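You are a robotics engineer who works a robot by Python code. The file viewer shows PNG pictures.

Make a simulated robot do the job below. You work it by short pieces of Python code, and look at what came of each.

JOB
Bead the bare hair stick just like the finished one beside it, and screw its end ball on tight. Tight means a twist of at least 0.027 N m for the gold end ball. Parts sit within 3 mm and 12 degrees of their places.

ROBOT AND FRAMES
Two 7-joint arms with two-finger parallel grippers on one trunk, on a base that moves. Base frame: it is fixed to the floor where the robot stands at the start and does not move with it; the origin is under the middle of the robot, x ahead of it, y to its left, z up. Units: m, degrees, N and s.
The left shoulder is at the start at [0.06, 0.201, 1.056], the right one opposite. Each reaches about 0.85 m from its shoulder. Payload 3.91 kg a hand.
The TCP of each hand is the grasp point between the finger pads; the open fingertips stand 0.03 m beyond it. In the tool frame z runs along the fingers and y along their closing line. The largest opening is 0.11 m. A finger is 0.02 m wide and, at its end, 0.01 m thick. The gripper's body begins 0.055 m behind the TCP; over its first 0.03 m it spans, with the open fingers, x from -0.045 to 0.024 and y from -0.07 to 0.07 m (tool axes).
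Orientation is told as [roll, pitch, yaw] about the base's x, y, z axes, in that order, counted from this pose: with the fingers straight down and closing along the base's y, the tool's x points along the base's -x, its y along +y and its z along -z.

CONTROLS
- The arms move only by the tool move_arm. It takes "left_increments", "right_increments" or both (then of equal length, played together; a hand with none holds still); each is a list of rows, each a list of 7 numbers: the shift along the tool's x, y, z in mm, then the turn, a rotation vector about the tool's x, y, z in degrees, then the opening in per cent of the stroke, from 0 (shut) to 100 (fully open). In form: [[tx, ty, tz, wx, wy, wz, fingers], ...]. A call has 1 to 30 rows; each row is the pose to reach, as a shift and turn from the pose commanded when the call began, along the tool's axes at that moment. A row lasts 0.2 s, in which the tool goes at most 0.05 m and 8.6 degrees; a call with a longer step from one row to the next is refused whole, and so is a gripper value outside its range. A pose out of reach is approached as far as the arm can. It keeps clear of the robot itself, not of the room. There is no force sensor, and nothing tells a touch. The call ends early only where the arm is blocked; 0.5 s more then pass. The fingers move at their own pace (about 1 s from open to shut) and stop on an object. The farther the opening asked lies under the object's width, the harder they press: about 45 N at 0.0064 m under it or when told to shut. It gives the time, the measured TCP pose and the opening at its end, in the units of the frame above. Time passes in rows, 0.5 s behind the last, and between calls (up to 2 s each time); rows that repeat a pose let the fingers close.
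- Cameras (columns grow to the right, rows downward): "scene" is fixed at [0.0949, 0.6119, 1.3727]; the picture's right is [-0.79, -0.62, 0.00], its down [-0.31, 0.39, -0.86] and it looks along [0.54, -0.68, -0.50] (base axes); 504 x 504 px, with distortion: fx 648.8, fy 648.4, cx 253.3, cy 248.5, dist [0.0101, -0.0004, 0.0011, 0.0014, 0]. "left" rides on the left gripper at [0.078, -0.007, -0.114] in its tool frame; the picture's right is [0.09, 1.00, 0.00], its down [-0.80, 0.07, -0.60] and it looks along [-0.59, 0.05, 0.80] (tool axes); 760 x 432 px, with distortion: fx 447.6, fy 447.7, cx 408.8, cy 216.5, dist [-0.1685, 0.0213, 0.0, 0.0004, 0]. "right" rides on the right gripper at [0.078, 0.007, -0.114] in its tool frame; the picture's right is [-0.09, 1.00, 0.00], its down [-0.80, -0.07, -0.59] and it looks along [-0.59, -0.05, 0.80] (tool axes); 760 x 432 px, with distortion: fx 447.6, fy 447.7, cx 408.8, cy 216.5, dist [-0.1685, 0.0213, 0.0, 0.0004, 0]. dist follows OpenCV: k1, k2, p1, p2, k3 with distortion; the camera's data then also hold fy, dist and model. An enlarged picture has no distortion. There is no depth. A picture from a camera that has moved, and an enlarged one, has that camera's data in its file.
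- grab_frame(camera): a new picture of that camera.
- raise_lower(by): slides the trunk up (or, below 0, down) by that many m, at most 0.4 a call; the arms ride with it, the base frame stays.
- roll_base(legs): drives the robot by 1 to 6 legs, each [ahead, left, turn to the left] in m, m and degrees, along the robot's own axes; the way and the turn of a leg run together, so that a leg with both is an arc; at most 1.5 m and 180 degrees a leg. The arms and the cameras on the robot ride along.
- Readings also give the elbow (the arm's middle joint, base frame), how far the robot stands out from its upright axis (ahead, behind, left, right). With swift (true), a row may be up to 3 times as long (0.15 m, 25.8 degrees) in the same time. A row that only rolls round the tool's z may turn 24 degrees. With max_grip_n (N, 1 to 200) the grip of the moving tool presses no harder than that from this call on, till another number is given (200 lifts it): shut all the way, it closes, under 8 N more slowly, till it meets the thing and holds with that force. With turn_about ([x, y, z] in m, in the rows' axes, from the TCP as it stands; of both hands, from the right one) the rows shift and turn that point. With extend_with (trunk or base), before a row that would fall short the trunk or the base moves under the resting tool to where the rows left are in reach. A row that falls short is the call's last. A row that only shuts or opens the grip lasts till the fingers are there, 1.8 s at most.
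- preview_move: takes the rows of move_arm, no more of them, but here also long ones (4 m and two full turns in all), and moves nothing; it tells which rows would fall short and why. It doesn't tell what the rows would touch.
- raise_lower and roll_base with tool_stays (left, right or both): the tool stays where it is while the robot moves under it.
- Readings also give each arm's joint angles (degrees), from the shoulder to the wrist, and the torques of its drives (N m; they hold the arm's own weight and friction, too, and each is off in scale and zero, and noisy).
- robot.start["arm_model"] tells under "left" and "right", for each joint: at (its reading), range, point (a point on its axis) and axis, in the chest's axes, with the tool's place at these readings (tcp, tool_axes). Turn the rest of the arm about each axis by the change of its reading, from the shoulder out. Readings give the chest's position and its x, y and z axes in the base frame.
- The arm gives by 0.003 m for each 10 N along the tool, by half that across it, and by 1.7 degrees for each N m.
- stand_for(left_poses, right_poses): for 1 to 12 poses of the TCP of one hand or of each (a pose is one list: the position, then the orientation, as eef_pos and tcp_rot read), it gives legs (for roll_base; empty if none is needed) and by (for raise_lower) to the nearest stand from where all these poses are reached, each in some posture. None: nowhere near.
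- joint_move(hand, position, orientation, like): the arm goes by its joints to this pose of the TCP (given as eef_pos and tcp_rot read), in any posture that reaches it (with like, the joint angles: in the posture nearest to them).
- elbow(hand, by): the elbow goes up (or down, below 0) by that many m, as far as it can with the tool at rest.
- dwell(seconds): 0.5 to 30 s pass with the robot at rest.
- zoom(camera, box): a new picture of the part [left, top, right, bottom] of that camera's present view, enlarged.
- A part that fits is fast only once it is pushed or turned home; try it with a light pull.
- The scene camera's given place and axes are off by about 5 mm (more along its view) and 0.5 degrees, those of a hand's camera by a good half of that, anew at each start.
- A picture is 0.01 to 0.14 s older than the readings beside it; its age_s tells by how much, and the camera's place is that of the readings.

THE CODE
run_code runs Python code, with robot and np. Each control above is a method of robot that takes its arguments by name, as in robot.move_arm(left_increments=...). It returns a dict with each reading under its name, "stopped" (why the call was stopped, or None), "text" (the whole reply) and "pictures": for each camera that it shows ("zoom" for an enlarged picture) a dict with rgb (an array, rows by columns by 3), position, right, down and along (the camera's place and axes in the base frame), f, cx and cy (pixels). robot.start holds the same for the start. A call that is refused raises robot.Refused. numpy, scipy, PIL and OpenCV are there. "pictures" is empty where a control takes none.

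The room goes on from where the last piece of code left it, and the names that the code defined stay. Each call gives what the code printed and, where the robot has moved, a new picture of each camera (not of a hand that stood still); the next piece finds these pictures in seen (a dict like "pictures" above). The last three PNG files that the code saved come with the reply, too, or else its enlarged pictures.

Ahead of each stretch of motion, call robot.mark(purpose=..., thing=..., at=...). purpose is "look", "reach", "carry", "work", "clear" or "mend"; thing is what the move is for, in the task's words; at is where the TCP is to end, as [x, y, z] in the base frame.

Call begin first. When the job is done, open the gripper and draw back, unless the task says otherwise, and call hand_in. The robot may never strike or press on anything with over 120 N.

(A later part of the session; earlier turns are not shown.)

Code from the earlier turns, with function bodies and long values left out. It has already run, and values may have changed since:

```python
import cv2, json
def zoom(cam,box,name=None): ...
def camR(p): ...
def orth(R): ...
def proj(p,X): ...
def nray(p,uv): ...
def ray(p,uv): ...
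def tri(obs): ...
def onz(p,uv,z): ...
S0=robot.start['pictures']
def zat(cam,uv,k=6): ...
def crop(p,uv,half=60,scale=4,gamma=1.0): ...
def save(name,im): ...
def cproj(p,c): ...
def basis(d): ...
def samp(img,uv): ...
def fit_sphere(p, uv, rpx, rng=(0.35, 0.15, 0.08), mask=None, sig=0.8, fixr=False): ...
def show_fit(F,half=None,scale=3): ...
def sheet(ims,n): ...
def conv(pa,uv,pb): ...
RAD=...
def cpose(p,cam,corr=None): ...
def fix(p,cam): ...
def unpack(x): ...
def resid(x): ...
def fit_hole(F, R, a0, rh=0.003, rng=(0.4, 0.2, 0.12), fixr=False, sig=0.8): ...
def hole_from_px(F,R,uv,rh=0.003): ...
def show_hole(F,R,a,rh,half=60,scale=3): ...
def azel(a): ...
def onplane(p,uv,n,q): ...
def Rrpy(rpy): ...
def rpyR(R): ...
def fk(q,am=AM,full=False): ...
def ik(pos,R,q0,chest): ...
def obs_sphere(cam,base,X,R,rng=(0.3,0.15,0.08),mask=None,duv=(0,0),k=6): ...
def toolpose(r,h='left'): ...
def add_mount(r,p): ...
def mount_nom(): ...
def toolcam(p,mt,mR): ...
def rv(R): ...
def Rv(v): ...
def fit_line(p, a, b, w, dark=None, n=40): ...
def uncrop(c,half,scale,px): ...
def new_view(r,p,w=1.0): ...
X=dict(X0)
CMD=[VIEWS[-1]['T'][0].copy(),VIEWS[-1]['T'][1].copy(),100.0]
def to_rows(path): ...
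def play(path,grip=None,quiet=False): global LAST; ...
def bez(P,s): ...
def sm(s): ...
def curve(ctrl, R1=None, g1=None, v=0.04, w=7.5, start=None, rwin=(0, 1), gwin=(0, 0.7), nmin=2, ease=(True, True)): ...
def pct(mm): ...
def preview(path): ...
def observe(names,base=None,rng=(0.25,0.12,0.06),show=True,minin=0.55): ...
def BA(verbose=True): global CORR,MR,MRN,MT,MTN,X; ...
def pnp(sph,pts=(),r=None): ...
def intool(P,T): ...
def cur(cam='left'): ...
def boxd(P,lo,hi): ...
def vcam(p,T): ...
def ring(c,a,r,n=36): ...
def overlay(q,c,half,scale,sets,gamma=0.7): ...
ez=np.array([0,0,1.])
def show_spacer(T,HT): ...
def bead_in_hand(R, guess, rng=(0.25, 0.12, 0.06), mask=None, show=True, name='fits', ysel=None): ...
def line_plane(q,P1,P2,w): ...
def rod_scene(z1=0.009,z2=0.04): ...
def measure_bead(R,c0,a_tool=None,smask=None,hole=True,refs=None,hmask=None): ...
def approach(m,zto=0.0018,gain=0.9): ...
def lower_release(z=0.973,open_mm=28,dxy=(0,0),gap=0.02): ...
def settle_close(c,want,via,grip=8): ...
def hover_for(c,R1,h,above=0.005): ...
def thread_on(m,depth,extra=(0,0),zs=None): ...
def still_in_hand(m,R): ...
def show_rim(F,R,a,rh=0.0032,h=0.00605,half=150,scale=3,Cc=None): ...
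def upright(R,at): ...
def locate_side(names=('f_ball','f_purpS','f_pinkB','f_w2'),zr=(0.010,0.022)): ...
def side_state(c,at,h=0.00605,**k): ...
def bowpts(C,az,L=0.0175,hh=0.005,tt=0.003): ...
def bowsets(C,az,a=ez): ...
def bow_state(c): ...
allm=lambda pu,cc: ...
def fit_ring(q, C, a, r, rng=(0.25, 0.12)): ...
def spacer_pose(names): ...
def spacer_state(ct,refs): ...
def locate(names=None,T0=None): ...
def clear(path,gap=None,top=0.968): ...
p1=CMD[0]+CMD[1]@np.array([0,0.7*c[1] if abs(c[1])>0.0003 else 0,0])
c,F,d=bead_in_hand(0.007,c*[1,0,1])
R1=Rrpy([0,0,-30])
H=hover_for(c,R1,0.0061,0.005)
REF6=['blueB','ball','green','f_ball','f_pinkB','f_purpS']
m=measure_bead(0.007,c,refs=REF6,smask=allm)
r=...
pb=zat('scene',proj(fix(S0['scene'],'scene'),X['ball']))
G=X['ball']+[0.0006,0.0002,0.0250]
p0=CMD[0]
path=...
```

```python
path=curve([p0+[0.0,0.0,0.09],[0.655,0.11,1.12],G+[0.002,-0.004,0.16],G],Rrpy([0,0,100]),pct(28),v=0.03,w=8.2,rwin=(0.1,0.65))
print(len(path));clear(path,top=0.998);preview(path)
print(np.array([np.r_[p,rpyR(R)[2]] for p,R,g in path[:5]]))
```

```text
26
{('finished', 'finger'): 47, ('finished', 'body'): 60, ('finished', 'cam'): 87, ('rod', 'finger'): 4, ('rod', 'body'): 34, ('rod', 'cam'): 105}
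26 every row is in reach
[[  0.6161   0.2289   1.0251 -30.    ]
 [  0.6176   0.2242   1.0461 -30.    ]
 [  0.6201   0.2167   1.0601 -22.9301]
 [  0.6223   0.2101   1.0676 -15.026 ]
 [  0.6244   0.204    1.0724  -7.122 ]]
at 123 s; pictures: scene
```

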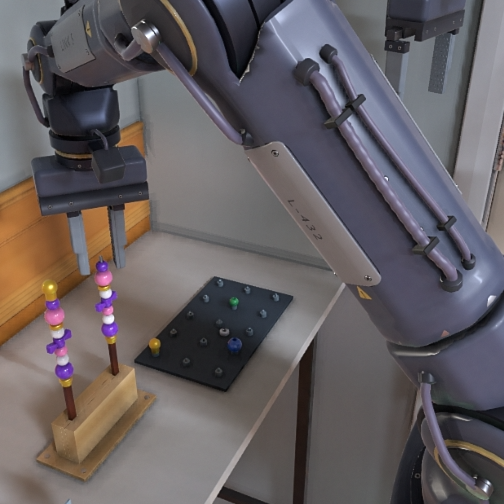

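```python
robot.mark(purpose='reach',thing='gold end ball',at=G.tolist())
r=play(path)
c,F,d=bead_in_hand(0.008,np.array([0,0,0.026]),mask=lambda pu,cc:(pu[:,1]-cc[1])>-70)
T=locate(['ball','green','blueB']);print(intool(X['ball'],T)*1000)
save('fits',show_fit(F,200,2))
```

```text
t 128.9 cmd [651.2 132.2 828.6] [  0.   0. 100.] err [0.7 0.1 2.9] [0.3  0.05 0.1 ] gap 0.0284 q [-17.7, 59.6, -11.8, 78.1, -13.2, 47.7, 120.9] tq [-5.79, -18.28, 1.05, -4.33, 0.15, -0.21, 0.07]
in tool [-1.15  0.97 27.69] inl 0.74
['ball', 'blueB'] pnp [651.7 131.3 830.9] [  0.01  -0.29 100.09] minus cmd [ 0.5 -0.9  2.3] minus read [-0.2 -1.  -0.6] rms 0.56
[-0.7562  0.9795 27.2685]
at 129 s; pictures: scene, left, fits.png
```

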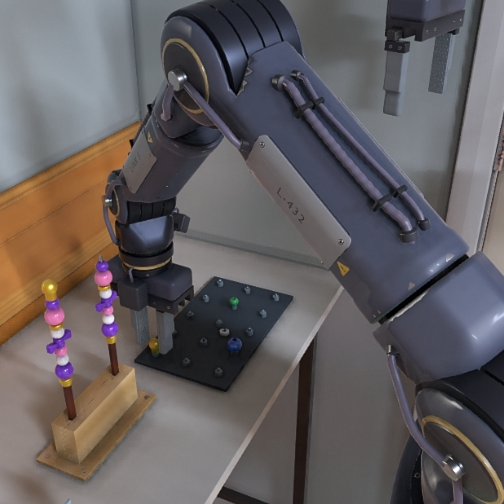

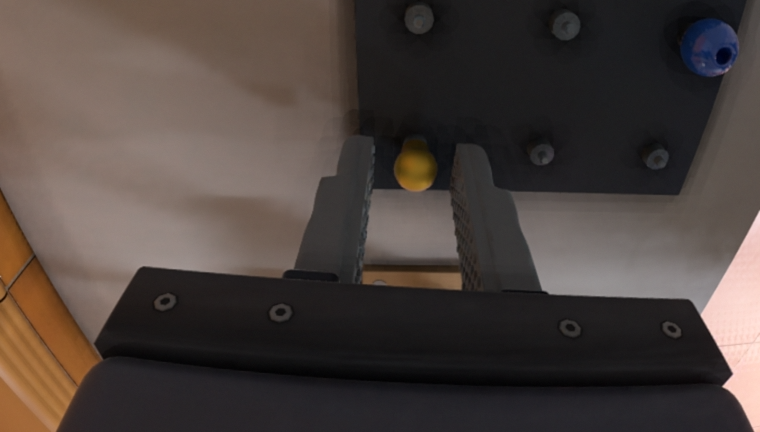

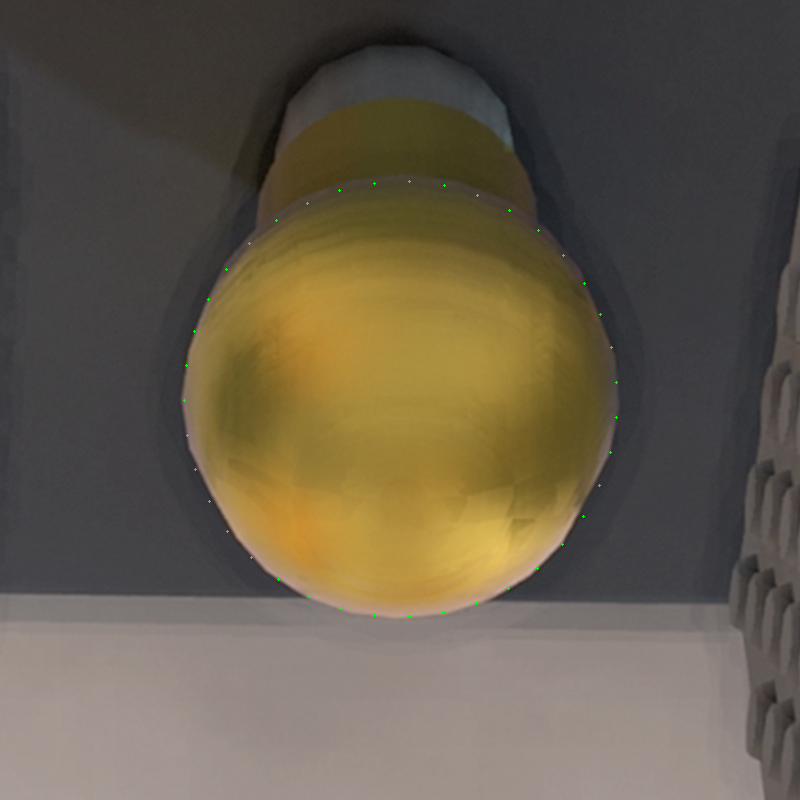

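```python
bm=lambda pu,cc:(pu[:,1]-cc[1])>-70
def ball_on_peg():
    c,F,d=bead_in_hand(0.008,np.array([0,0,0.0255]),mask=bm)
    T=locate(['ball','blueB']);c2=intool(X['ball'],T);print(c2*1000);return c2,F
p1=CMD[0]+CMD[1]@np.array([-0.0005,0.0007,0.002])
r=play([(p1,CMD[1],pct(22)),(p1,CMD[1],pct(22))])
c,F=ball_on_peg()
dl=np.where(abs(c)>0.0003,0.7*c,0)*[1,1,0]
p1=CMD[0]+CMD[1]@dl
r=play([(p1,CMD[1],0)],grip=8)
c,F=ball_on_peg();save('fits',show_fit(F,200,2))
```

```text
t 129.8 cmd [650.4 132.6 826.6] [  0.   0. 100.] err [-0.1 -0.6  2.3] [-0.08 -0.12  0.2 ] gap 0.0213 q [-17.6, 59.7, -11.7, 78.2, -13.1, 47.2, 120.8] tq [-5.77, -17.78, 1.25, -4.82, 0.06, -0.12, 0.11]
in tool [-0.94  0.51 25.33] inl 0.73
['ball', 'blueB'] pnp [651.  131.8 828.2] [ -0.08   0.11 100.17] minus cmd [ 0.6 -0.8  1.6] minus read [ 0.7 -0.2 -0.7] rms 0.47
[-0.3367  0.4318 24.6191]
t 131.6 cmd [650.1 132.8 826.6] [  0.   0. 100.] err [ 1.1 -0.8  2.4] [0.14 0.33 0.2 ] gap 0.015 q [-17.5, 59.9, -11.7, 77.9, -13.1, 47.6, 120.7] tq [-5.4, -18.43, 0.84, -5.0, 0.02, -0.16, 0.09]
in tool [-1.45  0.17 25.47] inl 0.6
['blueB'] pnp [651.6 131.5 828.2] [  0.29  -0.2  100.21] minus cmd [ 1.5 -1.2  1.6] minus read [ 0.4 -0.5 -0.8] rms 0.35
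[-0.5491  0.8006 24.5885]
at 132 s; pictures: scene, left, fits.png
```

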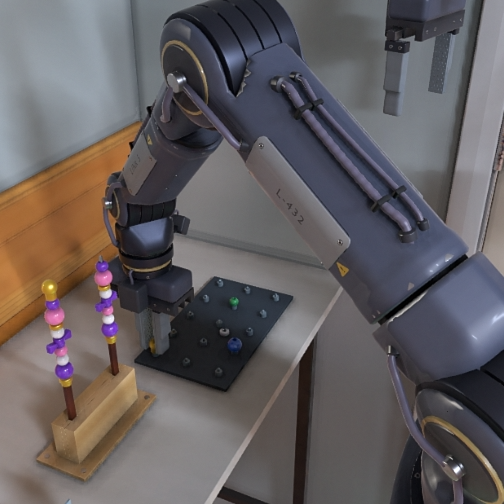

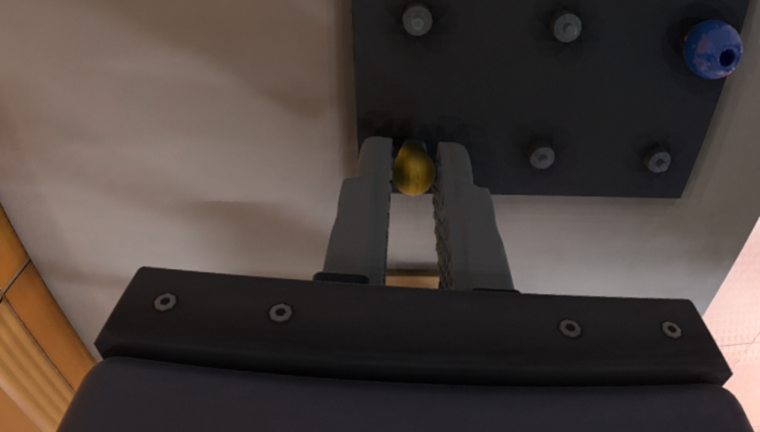

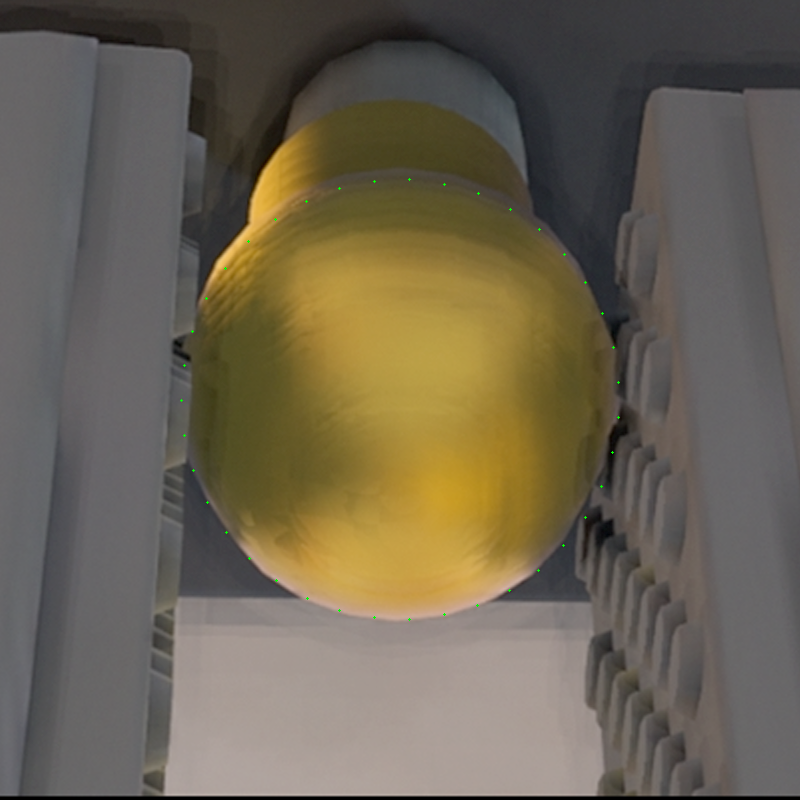

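```python
c=np.array([-0.0007,0,0.0246]);R1=Rrpy([0,0,142]);H=X['tip']+[0.0003,0.0002,0.005+0.0133]-R1@c-np.array([0,0.0005,0.0013]);p0=CMD[0]
path=curve([p0+[0,0,0.12],[0.655,0.115,1.10],H+[0.003,-0.012,0.05],H],R1,v=0.033,rwin=(0.3,0.9))
clear(path,0.016,0.998);preview(path)
robot.mark(purpose='carry',thing='gold end ball onto the threaded tip of the hair stick',at=[float(H[0]),float(H[1]),1.04])
r=play(path)
ps=zat('scene',(101,252));save('sc',crop(ps,(252,252),150,3,0.7))
pa=zat('left',(413,155),5);save('fing',pa['rgb'])
```

```text
{('finished', 'finger'): 53, ('finished', 'body'): 81, ('finished', 'cam'): 151, ('rod', 'finger'): 12, ('rod', 'body'): 33, ('rod', 'cam'): 123}
14 every row is in reach
t 134.7 cmd [ 616.8  228.8 1045.9] [  0.   0. 142.] err [-1.1  0.3  1.5] [-0.  -0.  -0.1] gap 0.015 q [-23.7, 32.3, -22.3, 79.6, -8.7, 71.8, 149.2] tq [-4.8, -13.56, 1.19, -5.98, 0.06, -0.14, 0.05]
at 135 s; pictures: scene, left, sc.png, fing.png
```

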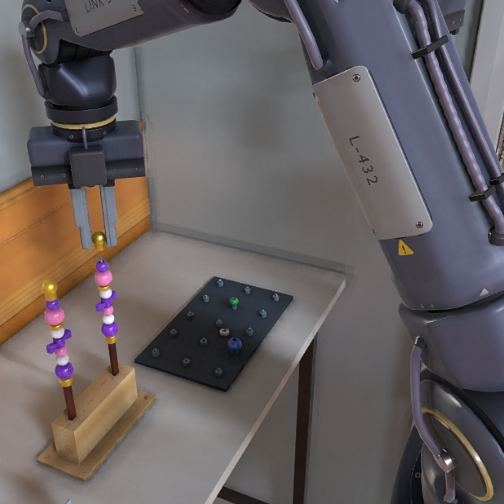

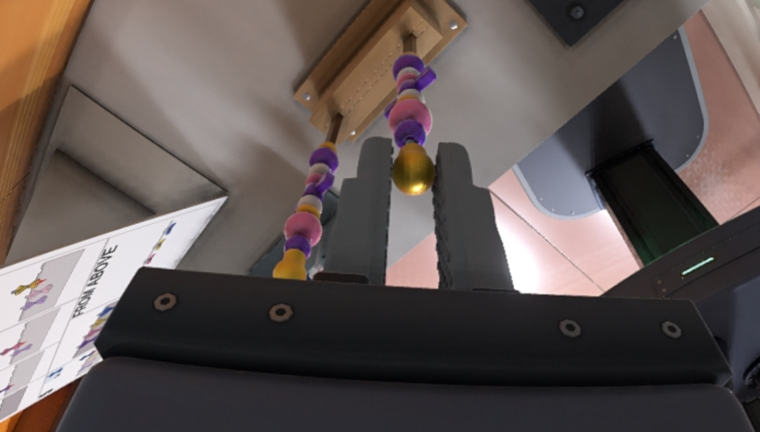

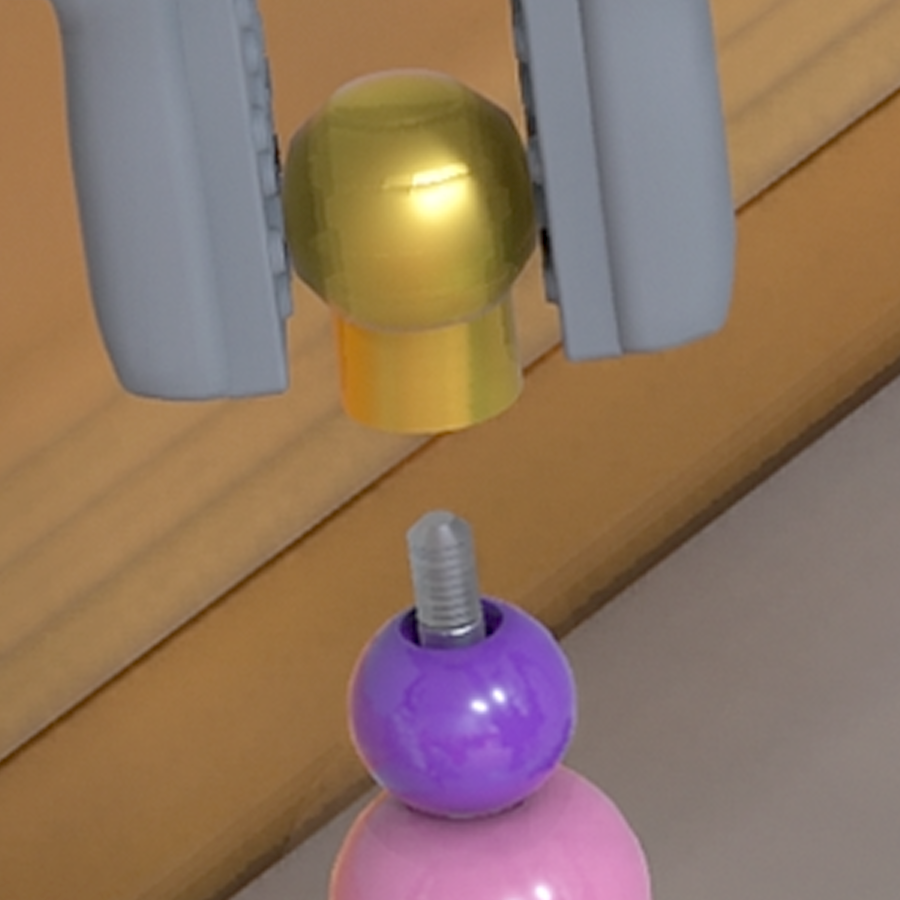

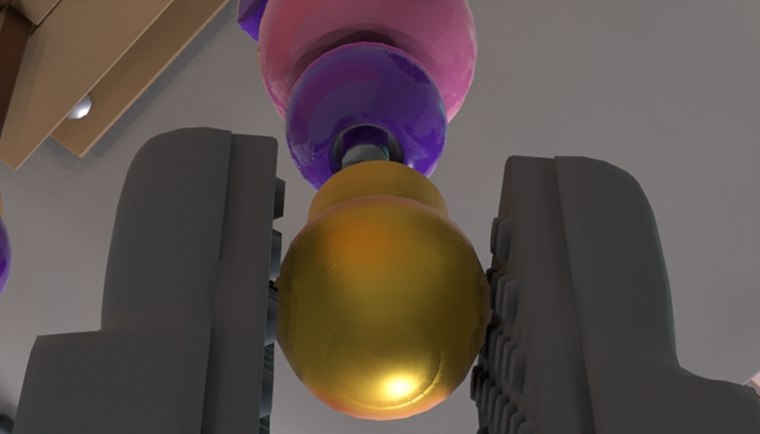

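```python
REF7=['f_pinkB','f_purpB','f_purpS','f_w1','f_w2','f_pink']
def ball_state(c,show=True):
    T=locate(REF7);B0=T[0]+T[1]@c
    pa=zat('left',(413,155));ps=zat('scene',proj(fix(S0['scene'],'scene'),B0-[0,0,0.012]));qh=vcam(pa,T);qs=fix(ps,'scene')
    Fh=fit_sphere(pa,proj(qh,B0),0.008/np.linalg.norm(B0-qh['position'])*pa['f'],rng=(0.12,0.06),fixr=True)
    Fs=fit_sphere(ps,proj(qs,B0),0.008/np.linalg.norm(B0-qs['position'])*ps['f'],rng=(0.2,0.1,0.06),fixr=True)
    B,res=tri([(qh,Fh['uv']),(qs,Fs['uv'])]);print('B hand',((B0-X['tip'])*1000).round(2),'tri',((B-X['tip'])*1000).round(2),res.round(2),'in tool',(intool(B,T)*1000).round(2))
    return T,B,qh,qs
def ball_overlay(B,N,tip,qh,qs):
    a=(B-N)/np.linalg.norm(B-N)
    sets=[(ring(N,a,0.0055,60),(0,255,0)),(ring(tip-0.007*ez,ez,0.002),(0,255,255)),(ring(tip,ez,0.001,12),(0,255,255))]
    dv=(B-qs['position'])/np.linalg.norm(B-qs['position']);dh=(B-qh['position'])/np.linalg.norm(B-qh['position'])
    save('fing',np.hstack([overlay(qh,proj(qh,N),200,2,sets+[(ring(B,dh,0.008,60),(255,0,0))],0.5),overlay(qs,proj(qs,N),100,4,sets+[(ring(B,dv,0.008,60),(255,0,0))])]))
T,B,qh,qs=ball_state(c)
ball_overlay(B,B-0.0133*ez,X['tip'],qh,qs)
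```

```text
['f_pinkB', 'f_purpB', 'f_purpS', 'f_w1', 'f_w2', 'f_pink'] pnp [ 617.3  228.  1048.3] [  0.11   0.01 141.89] minus cmd [ 0.5 -0.7  2.4] minus read [ 1.6 -1.1  0.9] rms 0.83
B hand [ 0.76 -1.05 19.41] tri [ 1.58 -1.59 20.67] [0.02 0.02] in tool [ 0.28 -0.07 23.35]
at 135 s; pictures: fing.png
```

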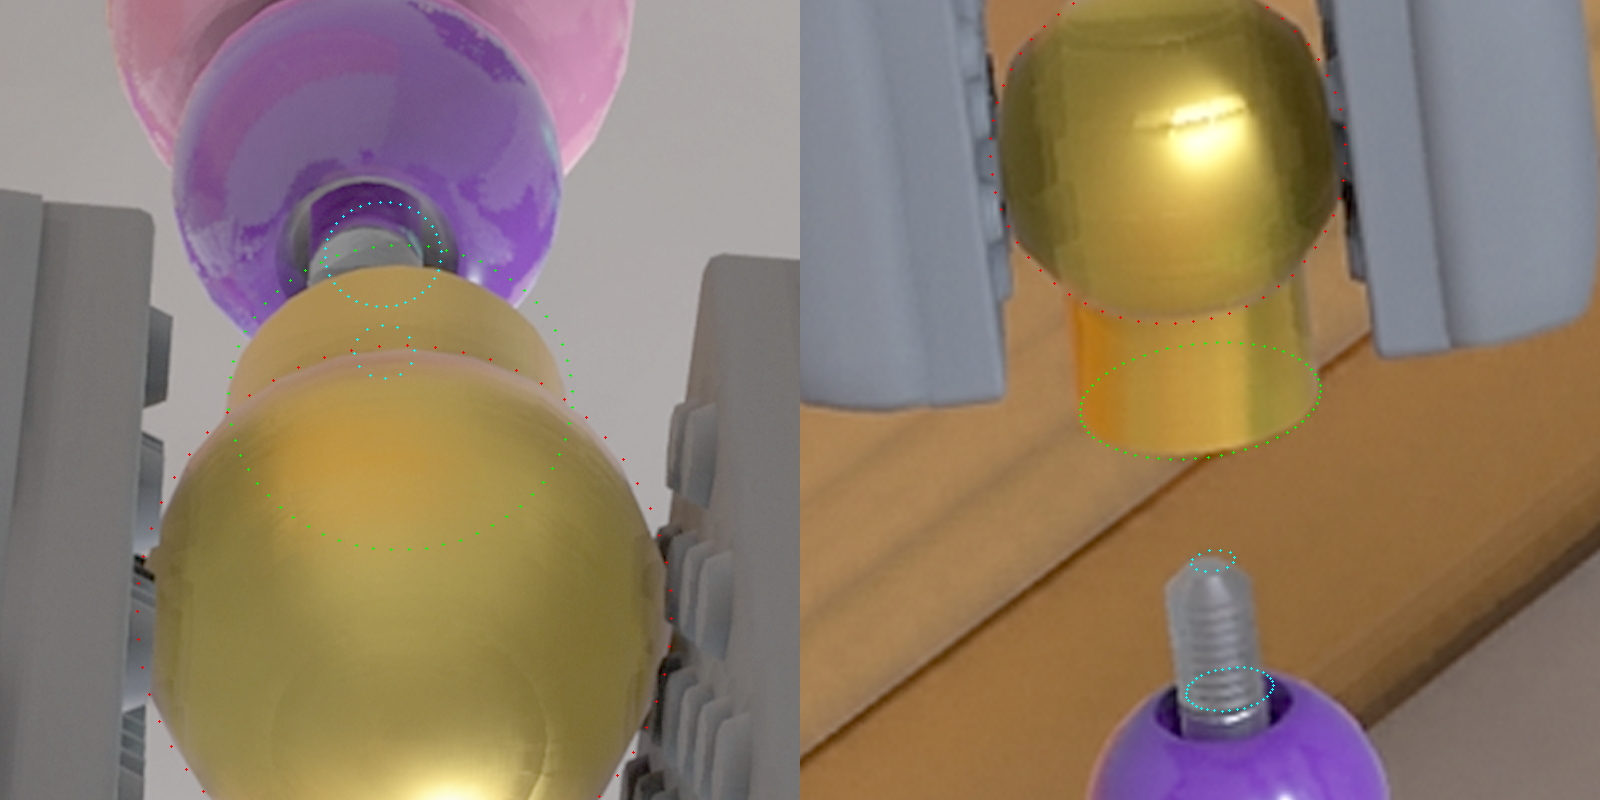

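```python
N0=B-0.0133*ez;ch=proj(qh,N0);cs=proj(qs,N0)
H2=lambda px:uncrop(ch,200,2,px);S2=lambda px:uncrop(cs,100,4,np.array(px)-[800,0])
nk=X['tip']-0.007*ez
rodn,res=tri([(qh,proj(qh,nk)+np.array([-17,26])/2),(qs,proj(qs,nk)+np.array([-7,5])/4)]);print('rod ring - model',(rodn-nk)*1000,res)
N,res=tri([(qh,proj(qh,N0)+np.array([-2,18])/2),(qs,proj(qs,N0)+np.array([-4,-2])/4)]);print('N - rod tip',(N-rodn-0.007*ez)*1000,res,'N-B',(N-B)*1000)
ims=[]
for n,R_,z in (('b_purpS',0.007,0.9915),('b_pinkB',0.010,0.9762),('b_purpB',0.010,0.9033)):
    P=np.r_[rodn[:2] if z>0.95 else X['collar'][:2],z];b=cur()
    p1_=zat('left',proj(vcam(b,T),P),5);q1=vcam(p1_,T);p2=zat('scene',proj(fix(S0['scene'],'scene'),P));q2=fix(p2,'scene')
    F1_=fit_sphere(p1_,proj(q1,P),R_/np.linalg.norm(P-q1['position'])*p1_['f']/nray(p1_,proj(q1,P))[2],rng=(0.2,0.1,0.05));F2=fit_sphere(p2,proj(q2,P),R_/np.linalg.norm(P-q2['position'])*p2['f']/nray(p2,proj(q2,P))[2],rng=(0.2,0.1,0.05))
    P,res=tri([(q1,F1_['uv']),(q2,F2['uv'])]);X[n]=P;RAD[n]=R_;print(n,P*1000,res,F1_['inl'],F2['inl'])
    ims+=[cv2.resize(show_fit(F1_,150,1),(300,300)),cv2.resize(show_fit(F2,75,2),(300,300))]
save('fits',sheet(ims,6))
TIP=rodn+0.007*ez;NT=intool(N,T);BT=intool(B,T);print(TIP*1000,NT*1000,BT*1000)
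ball_overlay(B,N,TIP,qh,qs)
```

```text
rod ring - model [-0.4459  0.8763  0.2809] [0.0953 0.0953]
N - rod tip [ 1.7275 -2.1209  7.466 ] [0.0643 0.0643] N-B [ -0.2963   0.348  -12.9206]
b_purpS [615.752  230.0807 990.5327] [0.1687 0.1687] 0.7075471698113207 0.8018018018018018
b_pinkB [615.7788 229.9409 975.6319] [0.1009 0.1009] 0.7009345794392523 0.9459459459459459
b_purpB [615.8194 230.6155 903.3799] [0.3709 0.3709] 0.504950495049505 0.8632478632478633
[ 615.4835  230.3577 1004.5847] [-0.168  -0.1895 36.2676] [ 0.2814 -0.0741 23.3473]
at 135 s; pictures: fits.png, fing.png
```

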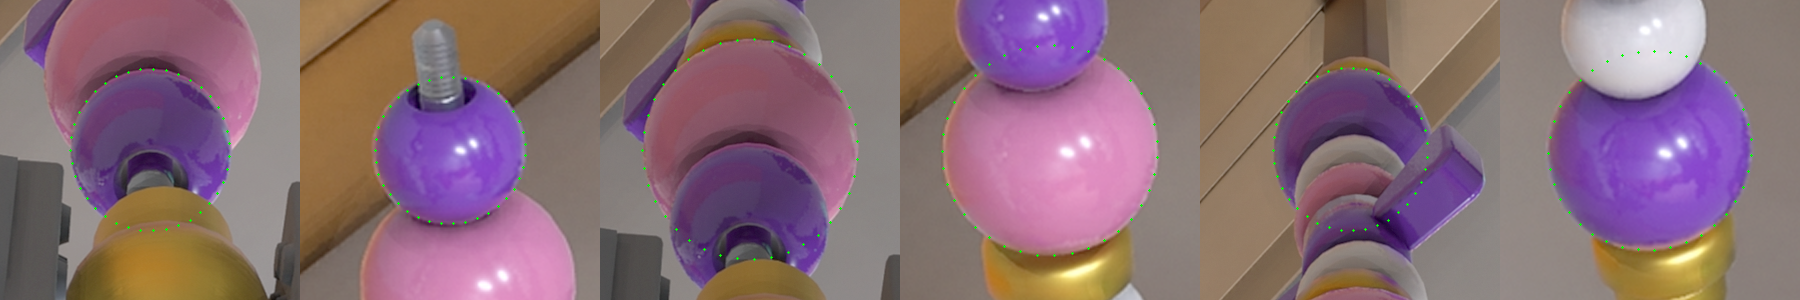

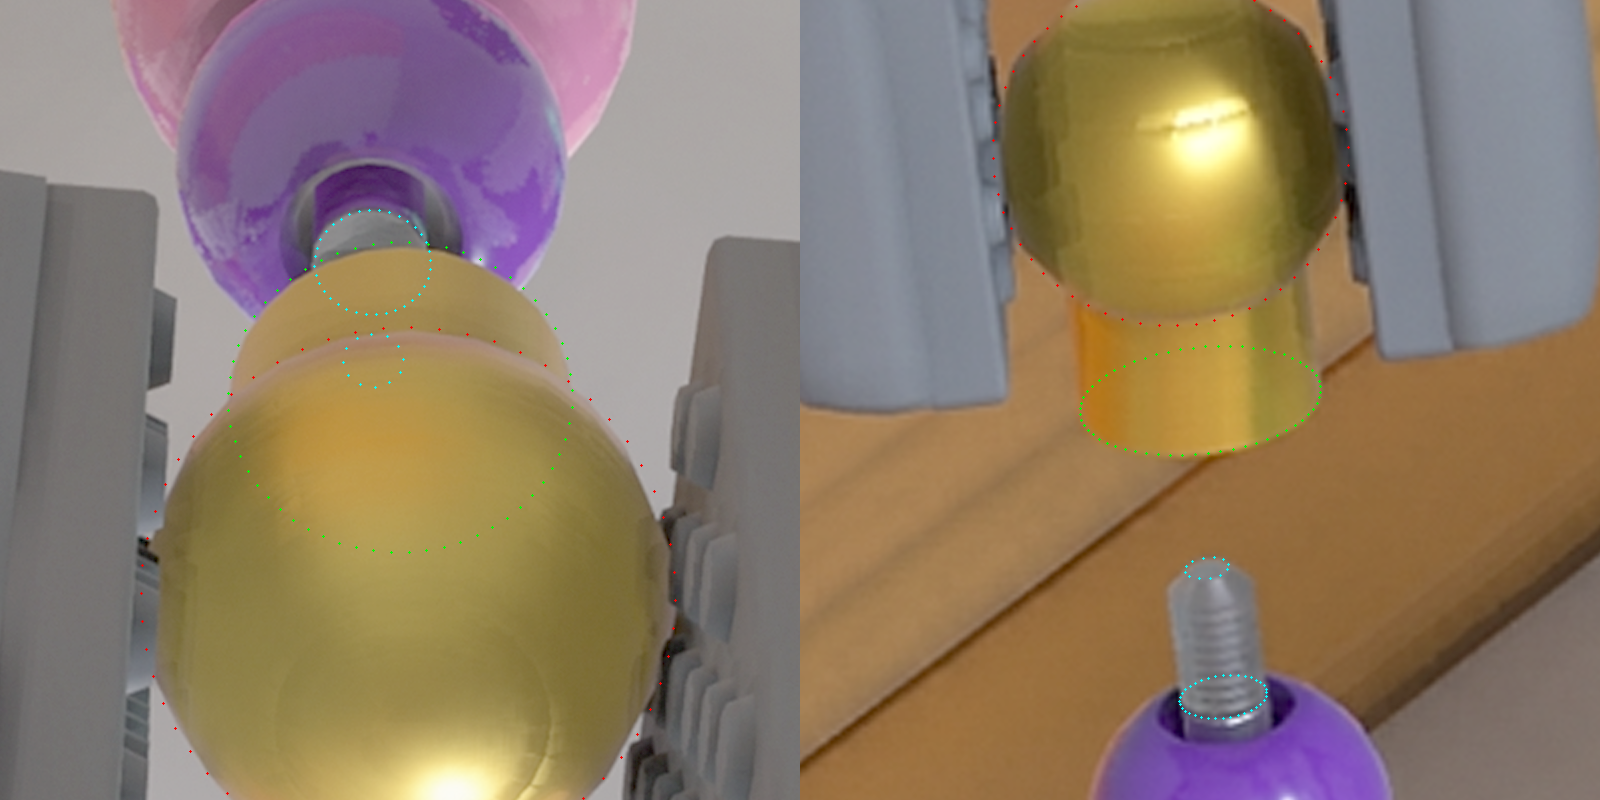

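```python
REF8=['b_purpS','b_pinkB','f_pinkB','f_purpB','f_purpS','f_w2']
def ball_state2():
    T=locate(REF8);N=T[0]+T[1]@NT;B=T[0]+T[1]@BT
    pa=zat('left',(413,155));ps=zat('scene',proj(fix(S0['scene'],'scene'),N));qh=vcam(pa,T);qs=fix(ps,'scene')
    print('N - tip',((N-TIP)*1000).round(2));ball_overlay(B,N,TIP,qh,qs);return T,N
p0=CMD[0].copy()
r=play([(p0+[-0.0013,0.0016,-0.002],CMD[1],0),(p0+[-0.0013,0.0016,-0.0053],CMD[1],0)])
T,N=ball_state2()
```

```text
t 135.4 cmd [ 615.5  230.4 1040.6] [  0.   0. 142.] err [-0.3 -0.3 -0.3] [ 0.06  0.08 -0.2 ] gap 0.015 q [-23.4, 32.3, -22.3, 80.5, -8.7, 70.9, 148.9] tq [-3.97, -12.46, 1.22, -6.09, 0.1, -0.18, 0.04]
['b_purpS', 'b_pinkB', 'f_pinkB', 'f_purpS', 'f_w2'] pnp [ 615.3  230.4 1042.3] [  0.03  -0.05 141.72] minus cmd [-0.2  0.   1.7] minus read [0.1 0.3 2. ] rms 0.82
N - tip [-0.23  0.29  1.5 ]
at 135 s; pictures: scene, left, fing.png
```

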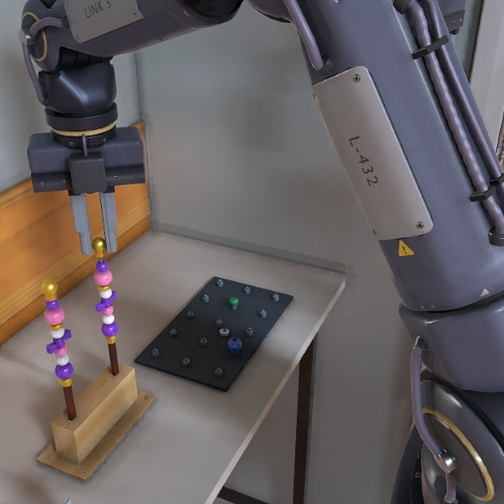

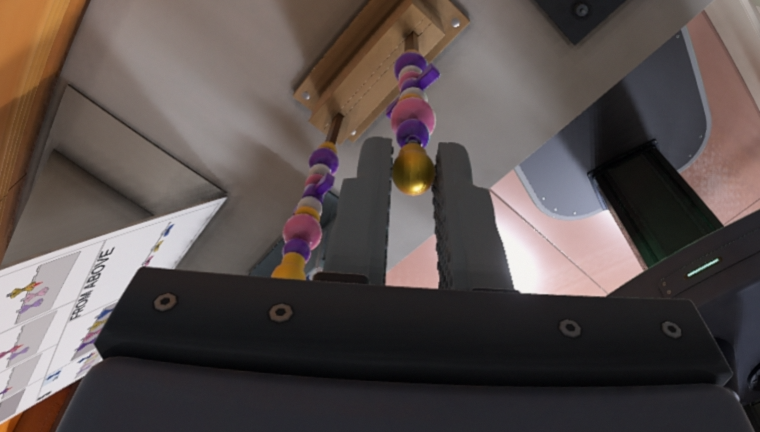

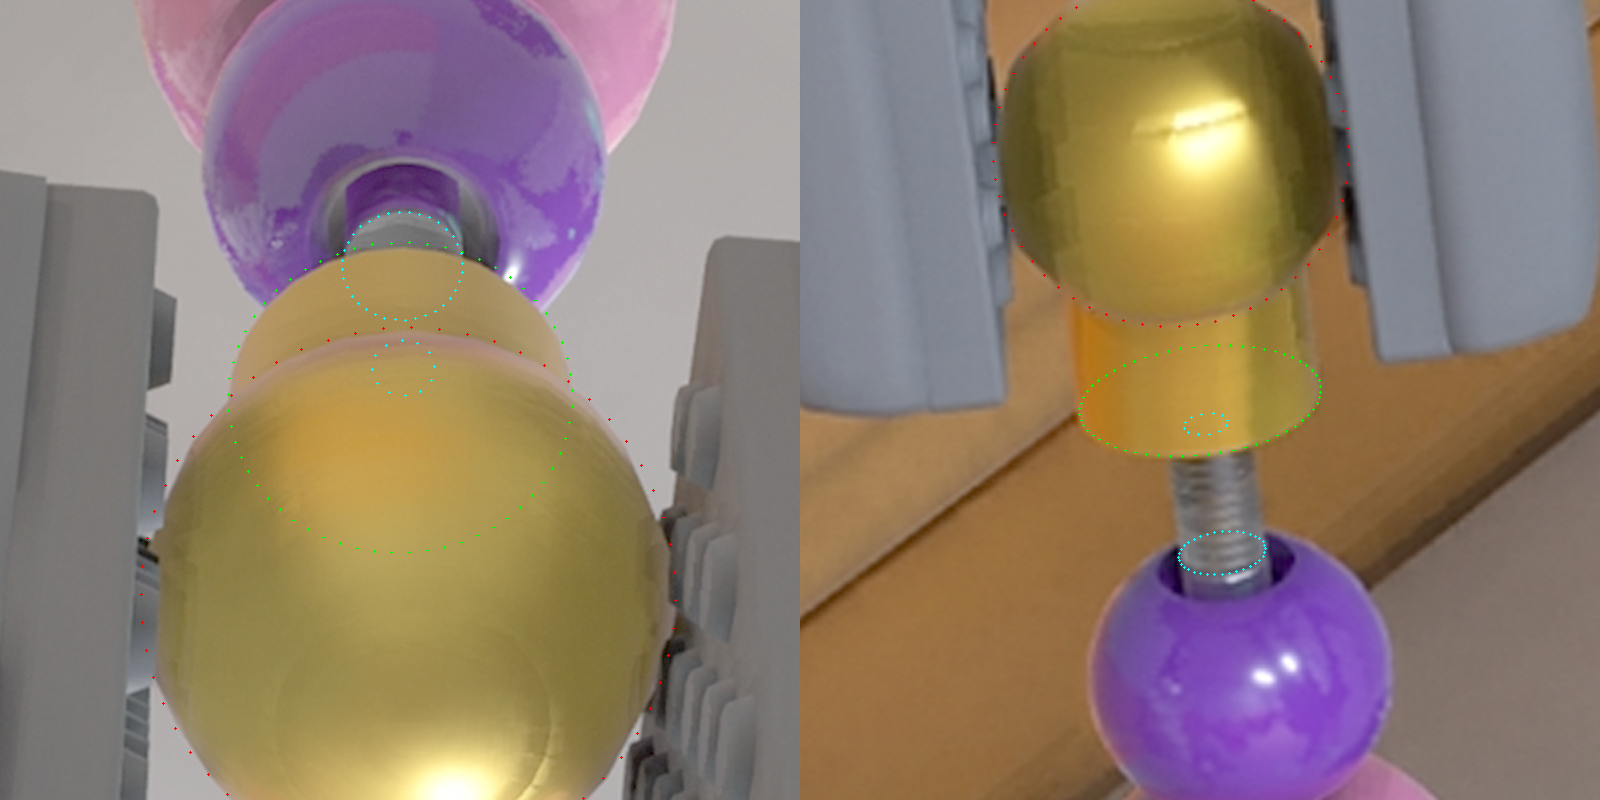

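```python
p0=CMD[0].copy()
r=play([(p0+[0.0001,-0.0001,-z*1e-3],CMD[1],0) for z in (1.2,2.4,3.2,3.8)])
T,N=ball_state2()
```

```text
t 136.5 cmd [ 615.6  230.3 1036.8] [  0.   0. 142.] err [ 1.2 -0.2  1.4] [-0.06 -0.08 -0.2 ] gap 0.015 q [-23.3, 32.5, -22.3, 80.8, -8.6, 70.2, 148.9] tq [-4.22, -12.39, 0.96, -5.16, 0.05, -0.16, 0.16]
['b_purpS', 'b_pinkB', 'f_pinkB', 'f_purpS', 'f_w2'] pnp [ 615.5  230.3 1038.3] [  0.06   0.15 141.09] minus cmd [-0.1  0.1  1.5] minus read [-1.3  0.2  0.1] rms 1.73
N - tip [ 0.07  0.11 -2.54]
at 137 s; pictures: scene, left, fing.png
```

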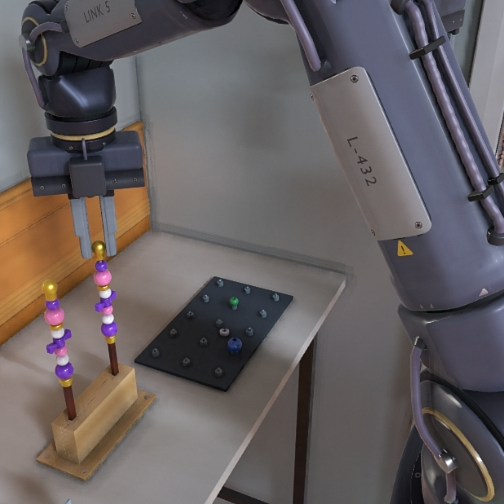

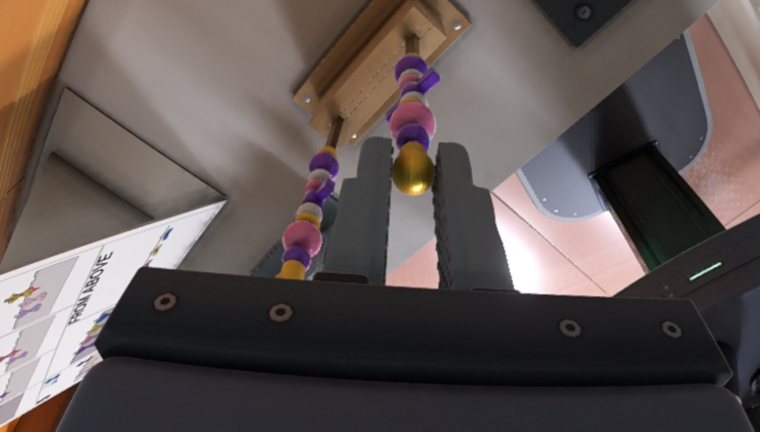

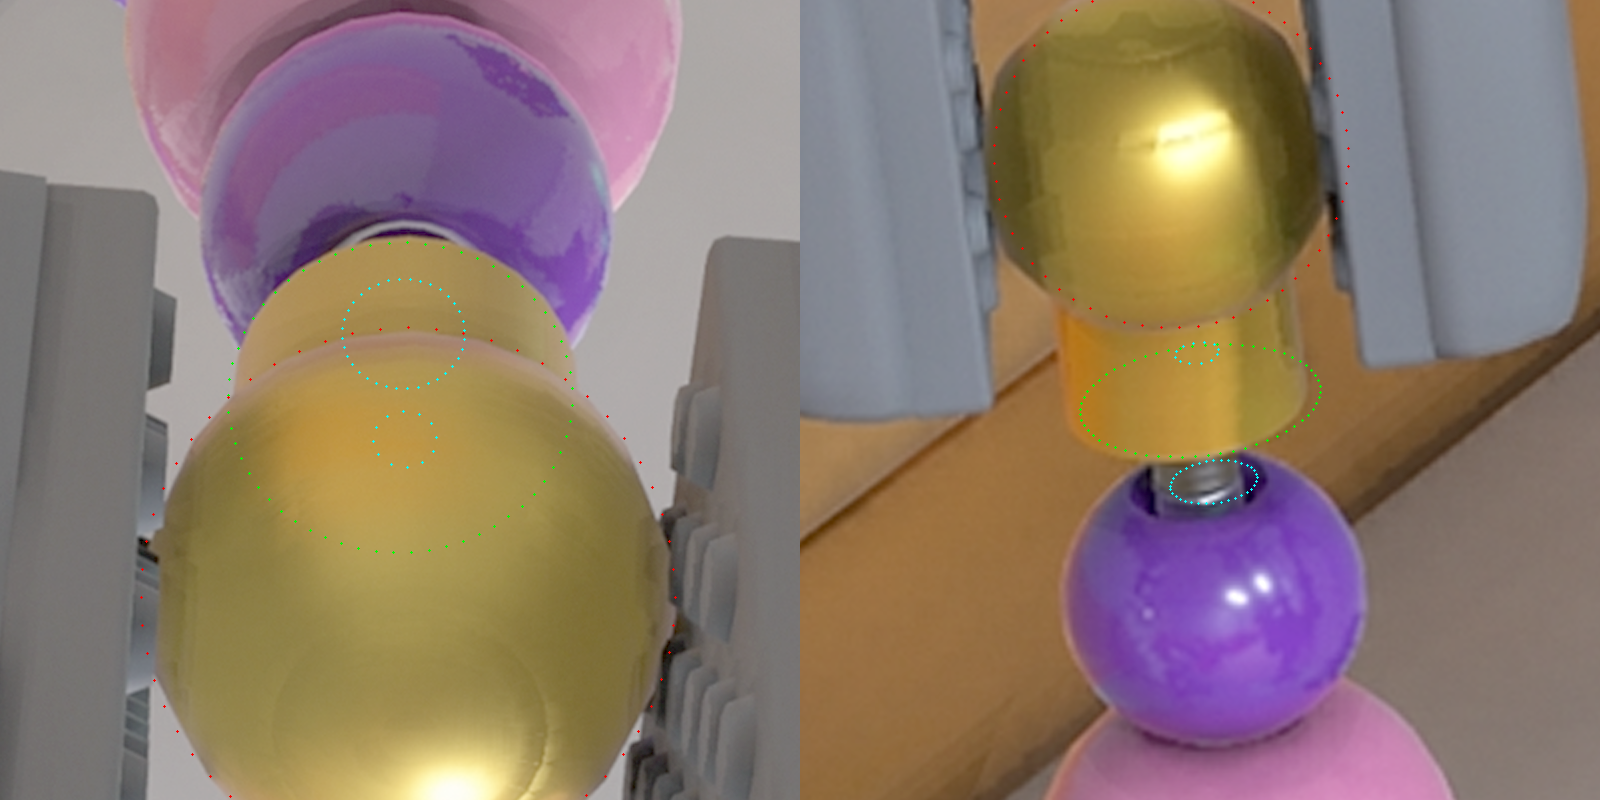

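```python
def roll_rows(p,R,deg,g,step=24.0,ease=True):
    # deg>0: about the tool's z (down) = clockwise seen from above
    tot=abs(deg);steps=[10.0] if ease else []
    n=int(np.ceil((tot-(20 if ease else 0))/(step-0.2)));steps+= [(tot-(20 if ease else 0))/n]*n+([10.0] if ease else [])
    return [(p,R@Rv(np.radians([0,0,np.sign(deg)*a])),g) for a in np.cumsum(steps)]
def gap_scene(show=True,name='sc'):
    qs0=fix(S0['scene'],'scene');ps=zat('scene',proj(qs0,TIP));qs=fix(ps,'scene');out=[]
    for P,R_,mk in ((X['b_purpS'],0.007,lambda pu,cc:(pu[:,1]-cc[1])>-25),(BALL,0.0079,None)):
        F=fit_sphere(ps,proj(qs,P),R_/np.linalg.norm(P-qs['position'])*ps['f']/nray(ps,proj(qs,P))[2],rng=(0.25,0.12,0.06),mask=mk,fixr=True)
        d=ray(qs,F['uv']);o=qs['position'];t=((TIP[:2]-o[:2])@d[:2])/(d[:2]@d[:2]);out.append((o+t*d,F))
    print('purpS',(out[0][0]*1000).round(2),round(out[0][1]['inl'],2),'ball',(out[1][0]*1000).round(2),round(out[1][1]['inl'],2),'dz',round((out[1][0][2]-out[0][0][2])*1000,2))
    if show: save(name,crop(ps,(255,265),110,4,0.7))
    return out[1][0],ps
BALL=np.r_[TIP[:2],1.015];B,ps=gap_scene(name='before')
p1=CMD[0]+[-0.0005,-0.0004,-0.0008]
path=[(p1,CMD[1],0)]+roll_rows(p1,CMD[1],312,0)
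preview(path)
robot.mark(purpose='work',thing='screw the gold end ball on',at=p1.tolist())
r=play(path,grip=5)
B,ps=gap_scene()
```

```text
purpS [615.87 230.88 991.42] 0.71 ball [ 615.98  231.04 1015.08] 0.54 dz 23.66
16 left hand would fall short: row 10, 11, 12, 13, 14 (row 10: joint 6, 7 at its end (1 is at the shoulder); short by 0.001 m and 94.0 degrees; another posture of the arm reaches the last pose; with extend_with the robot looks for a place from which the rows are in reach)
t 140.1 cmd [ 615.1  229.9 1036. ] [  -0.    0. -170.] err [ 0.8 -0.2  0.9] [-0.2  -0.03  0.1 ] gap 0.015 q [14.9, 35.3, 36.9, 81.1, -40.0, 79.6, -141.1] tq [-3.98, -14.94, 3.95, -4.16, 0.15, -0.17, 0.1]
purpS [615.39 230.23 990.92] 0.7 ball [ 615.32  230.14 1014.08] 0.48 dz 23.17
at 140 s; pictures: scene, left, before.png, sc.png
```

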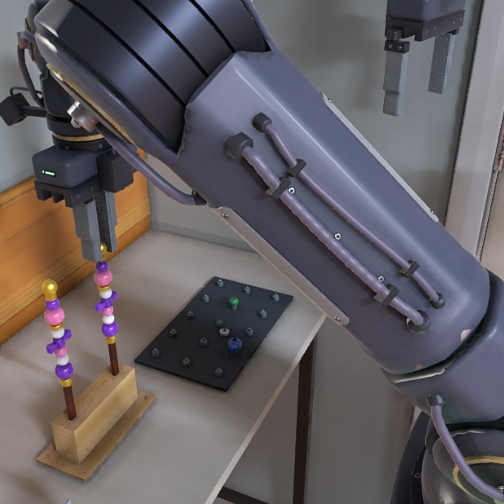

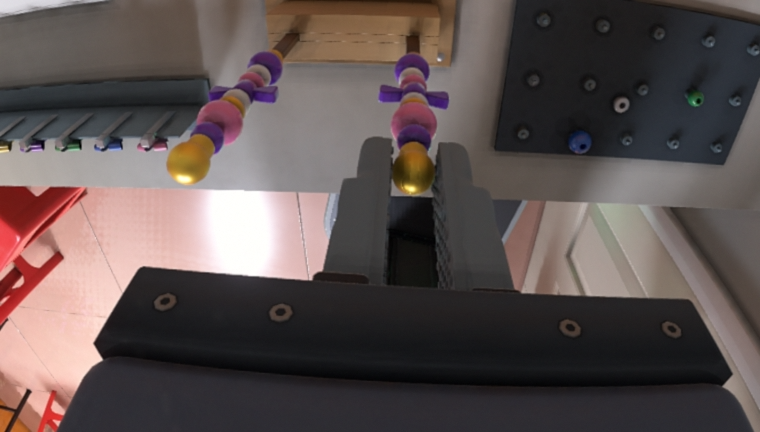

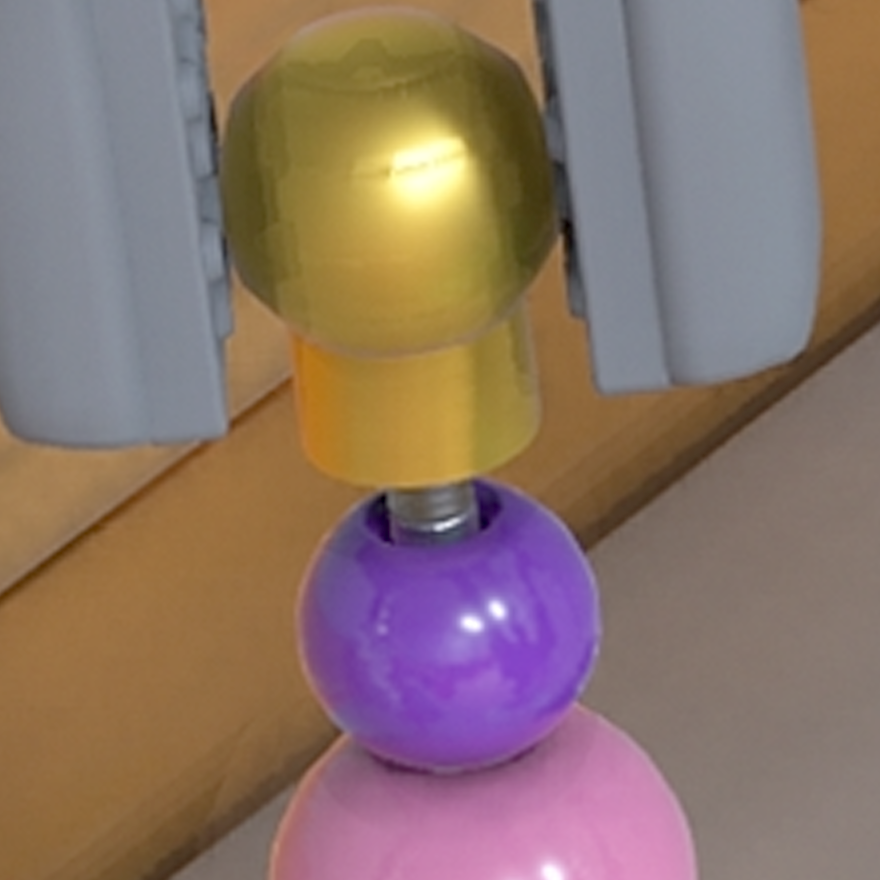

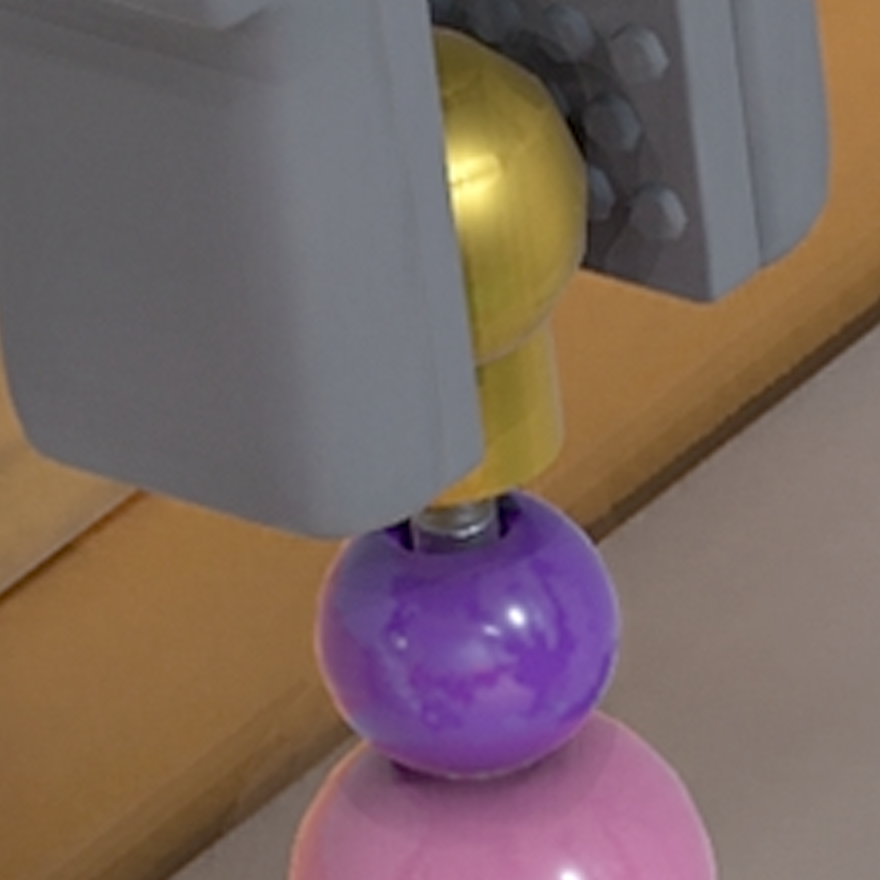

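```python
def to_rows(path):
    p0,R0=CMD[0],CMD[1];out=[];prev=np.zeros(3)
    for p,R,g in path:
        v=rv(R0.T@R);n=np.linalg.norm(v)
        if n>1e-6:
            alt=v/n*(n-2*np.pi)
            if np.linalg.norm(alt-prev)<np.linalg.norm(v-prev): v=alt
        prev=v;out.append([*map(float,R0.T@(p-p0)*1000),*map(float,np.degrees(v)),float(g)])
    return out
REF9=['f_ball','f_pinkB','f_purpB','f_purpS','f_w2','f_w1','blueB','green']
T=locate(REF9)
def swing_back(deg):
    return play([(CMD[0],CMD[1],pct(26))]+roll_rows(CMD[0],CMD[1],-deg,pct(26)))
def ball_free():
    global BALL
    T=locate(REF9);B0=BALL.copy()
    pa=zat('left',(413,165));ps=zat('scene',proj(fix(S0['scene'],'scene'),TIP));qh=vcam(pa,T);qs=fix(ps,'scene')
    Fh=fit_sphere(pa,proj(qh,B0),0.0079/np.linalg.norm(B0-qh['position'])*pa['f'],rng=(0.25,0.12,0.06),mask=lambda pu,cc:(pu[:,1]-cc[1])>-80)
    Fs=fit_sphere(ps,proj(qs,B0),0.0079/np.linalg.norm(B0-qs['position'])*ps['f'],rng=(0.25,0.12,0.06))
    B,res=tri([(qh,Fh['uv']),(qs,Fs['uv'])]);print('ball',(B*1000).round(2),res.round(2),Fh['inl'],Fs['inl'],'ball - tcp',((B-T[0])*1000).round(2))
    Fp=fit_sphere(ps,proj(qs,X['b_purpS']),0.007/np.linalg.norm(X['b_purpS']-qs['position'])*ps['f']/nray(ps,proj(qs,TIP))[2],rng=(0.25,0.12,0.06),mask=lambda pu,cc:(pu[:,1]-cc[1])>-20)
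    dv=np.linalg.norm(Fs['uv']-Fp['uv']);sc=np.linalg.norm(proj(qs,X['b_purpS']+[0,0,0.02])-proj(qs,X['b_purpS']))/20
    print('ball above top bead mm',round(dv/sc,2))
    BALL=B;save('sc',np.hstack([crop(ps,(255,265),110,3.6,0.7),cv2.resize(crop(pa,(380,217),217,2,0.6),(792,792))]));return T,B
r=swing_back(324)
BALL=np.r_[TIP[:2],1.0143];T,B=ball_free()
```

```text
['f_ball', 'f_pinkB', 'f_purpB', 'f_purpS', 'f_w2', 'f_w1', 'green'] pnp [ 614.6  229.9 1037.3] [  -0.06   -0.04 -169.2 ] minus cmd [-0.5  0.   1.3] minus read [-1.3  0.2  0.4] rms 1.72
t 144.1 cmd [ 615.1  229.9 1036. ] [  0.   0. 154.] err [0.3 0.  1. ] [-0.09  0.27  0.3 ] gap 0.0259 q [-26.1, 33.2, -26.8, 80.9, -5.9, 70.2, 159.4] tq [-4.28, -12.85, 0.83, -6.02, 0.02, -0.17, 0.02]
['f_ball', 'f_pinkB', 'f_purpS', 'f_w2', 'f_w1', 'blueB'] pnp [ 615.8  230.1 1037.3] [  0.3   -0.34 153.84] minus cmd [0.7 0.3 1.3] minus read [0.4 0.2 0.3] rms 1.2
ball [ 615.63  230.28 1013.82] [0.03 0.03] 0.6309523809523809 0.6956521739130435 ball - tcp [ -0.18   0.16 -23.45]
ball above top bead mm 23.07
at 144 s; pictures: scene, left, sc.png
```

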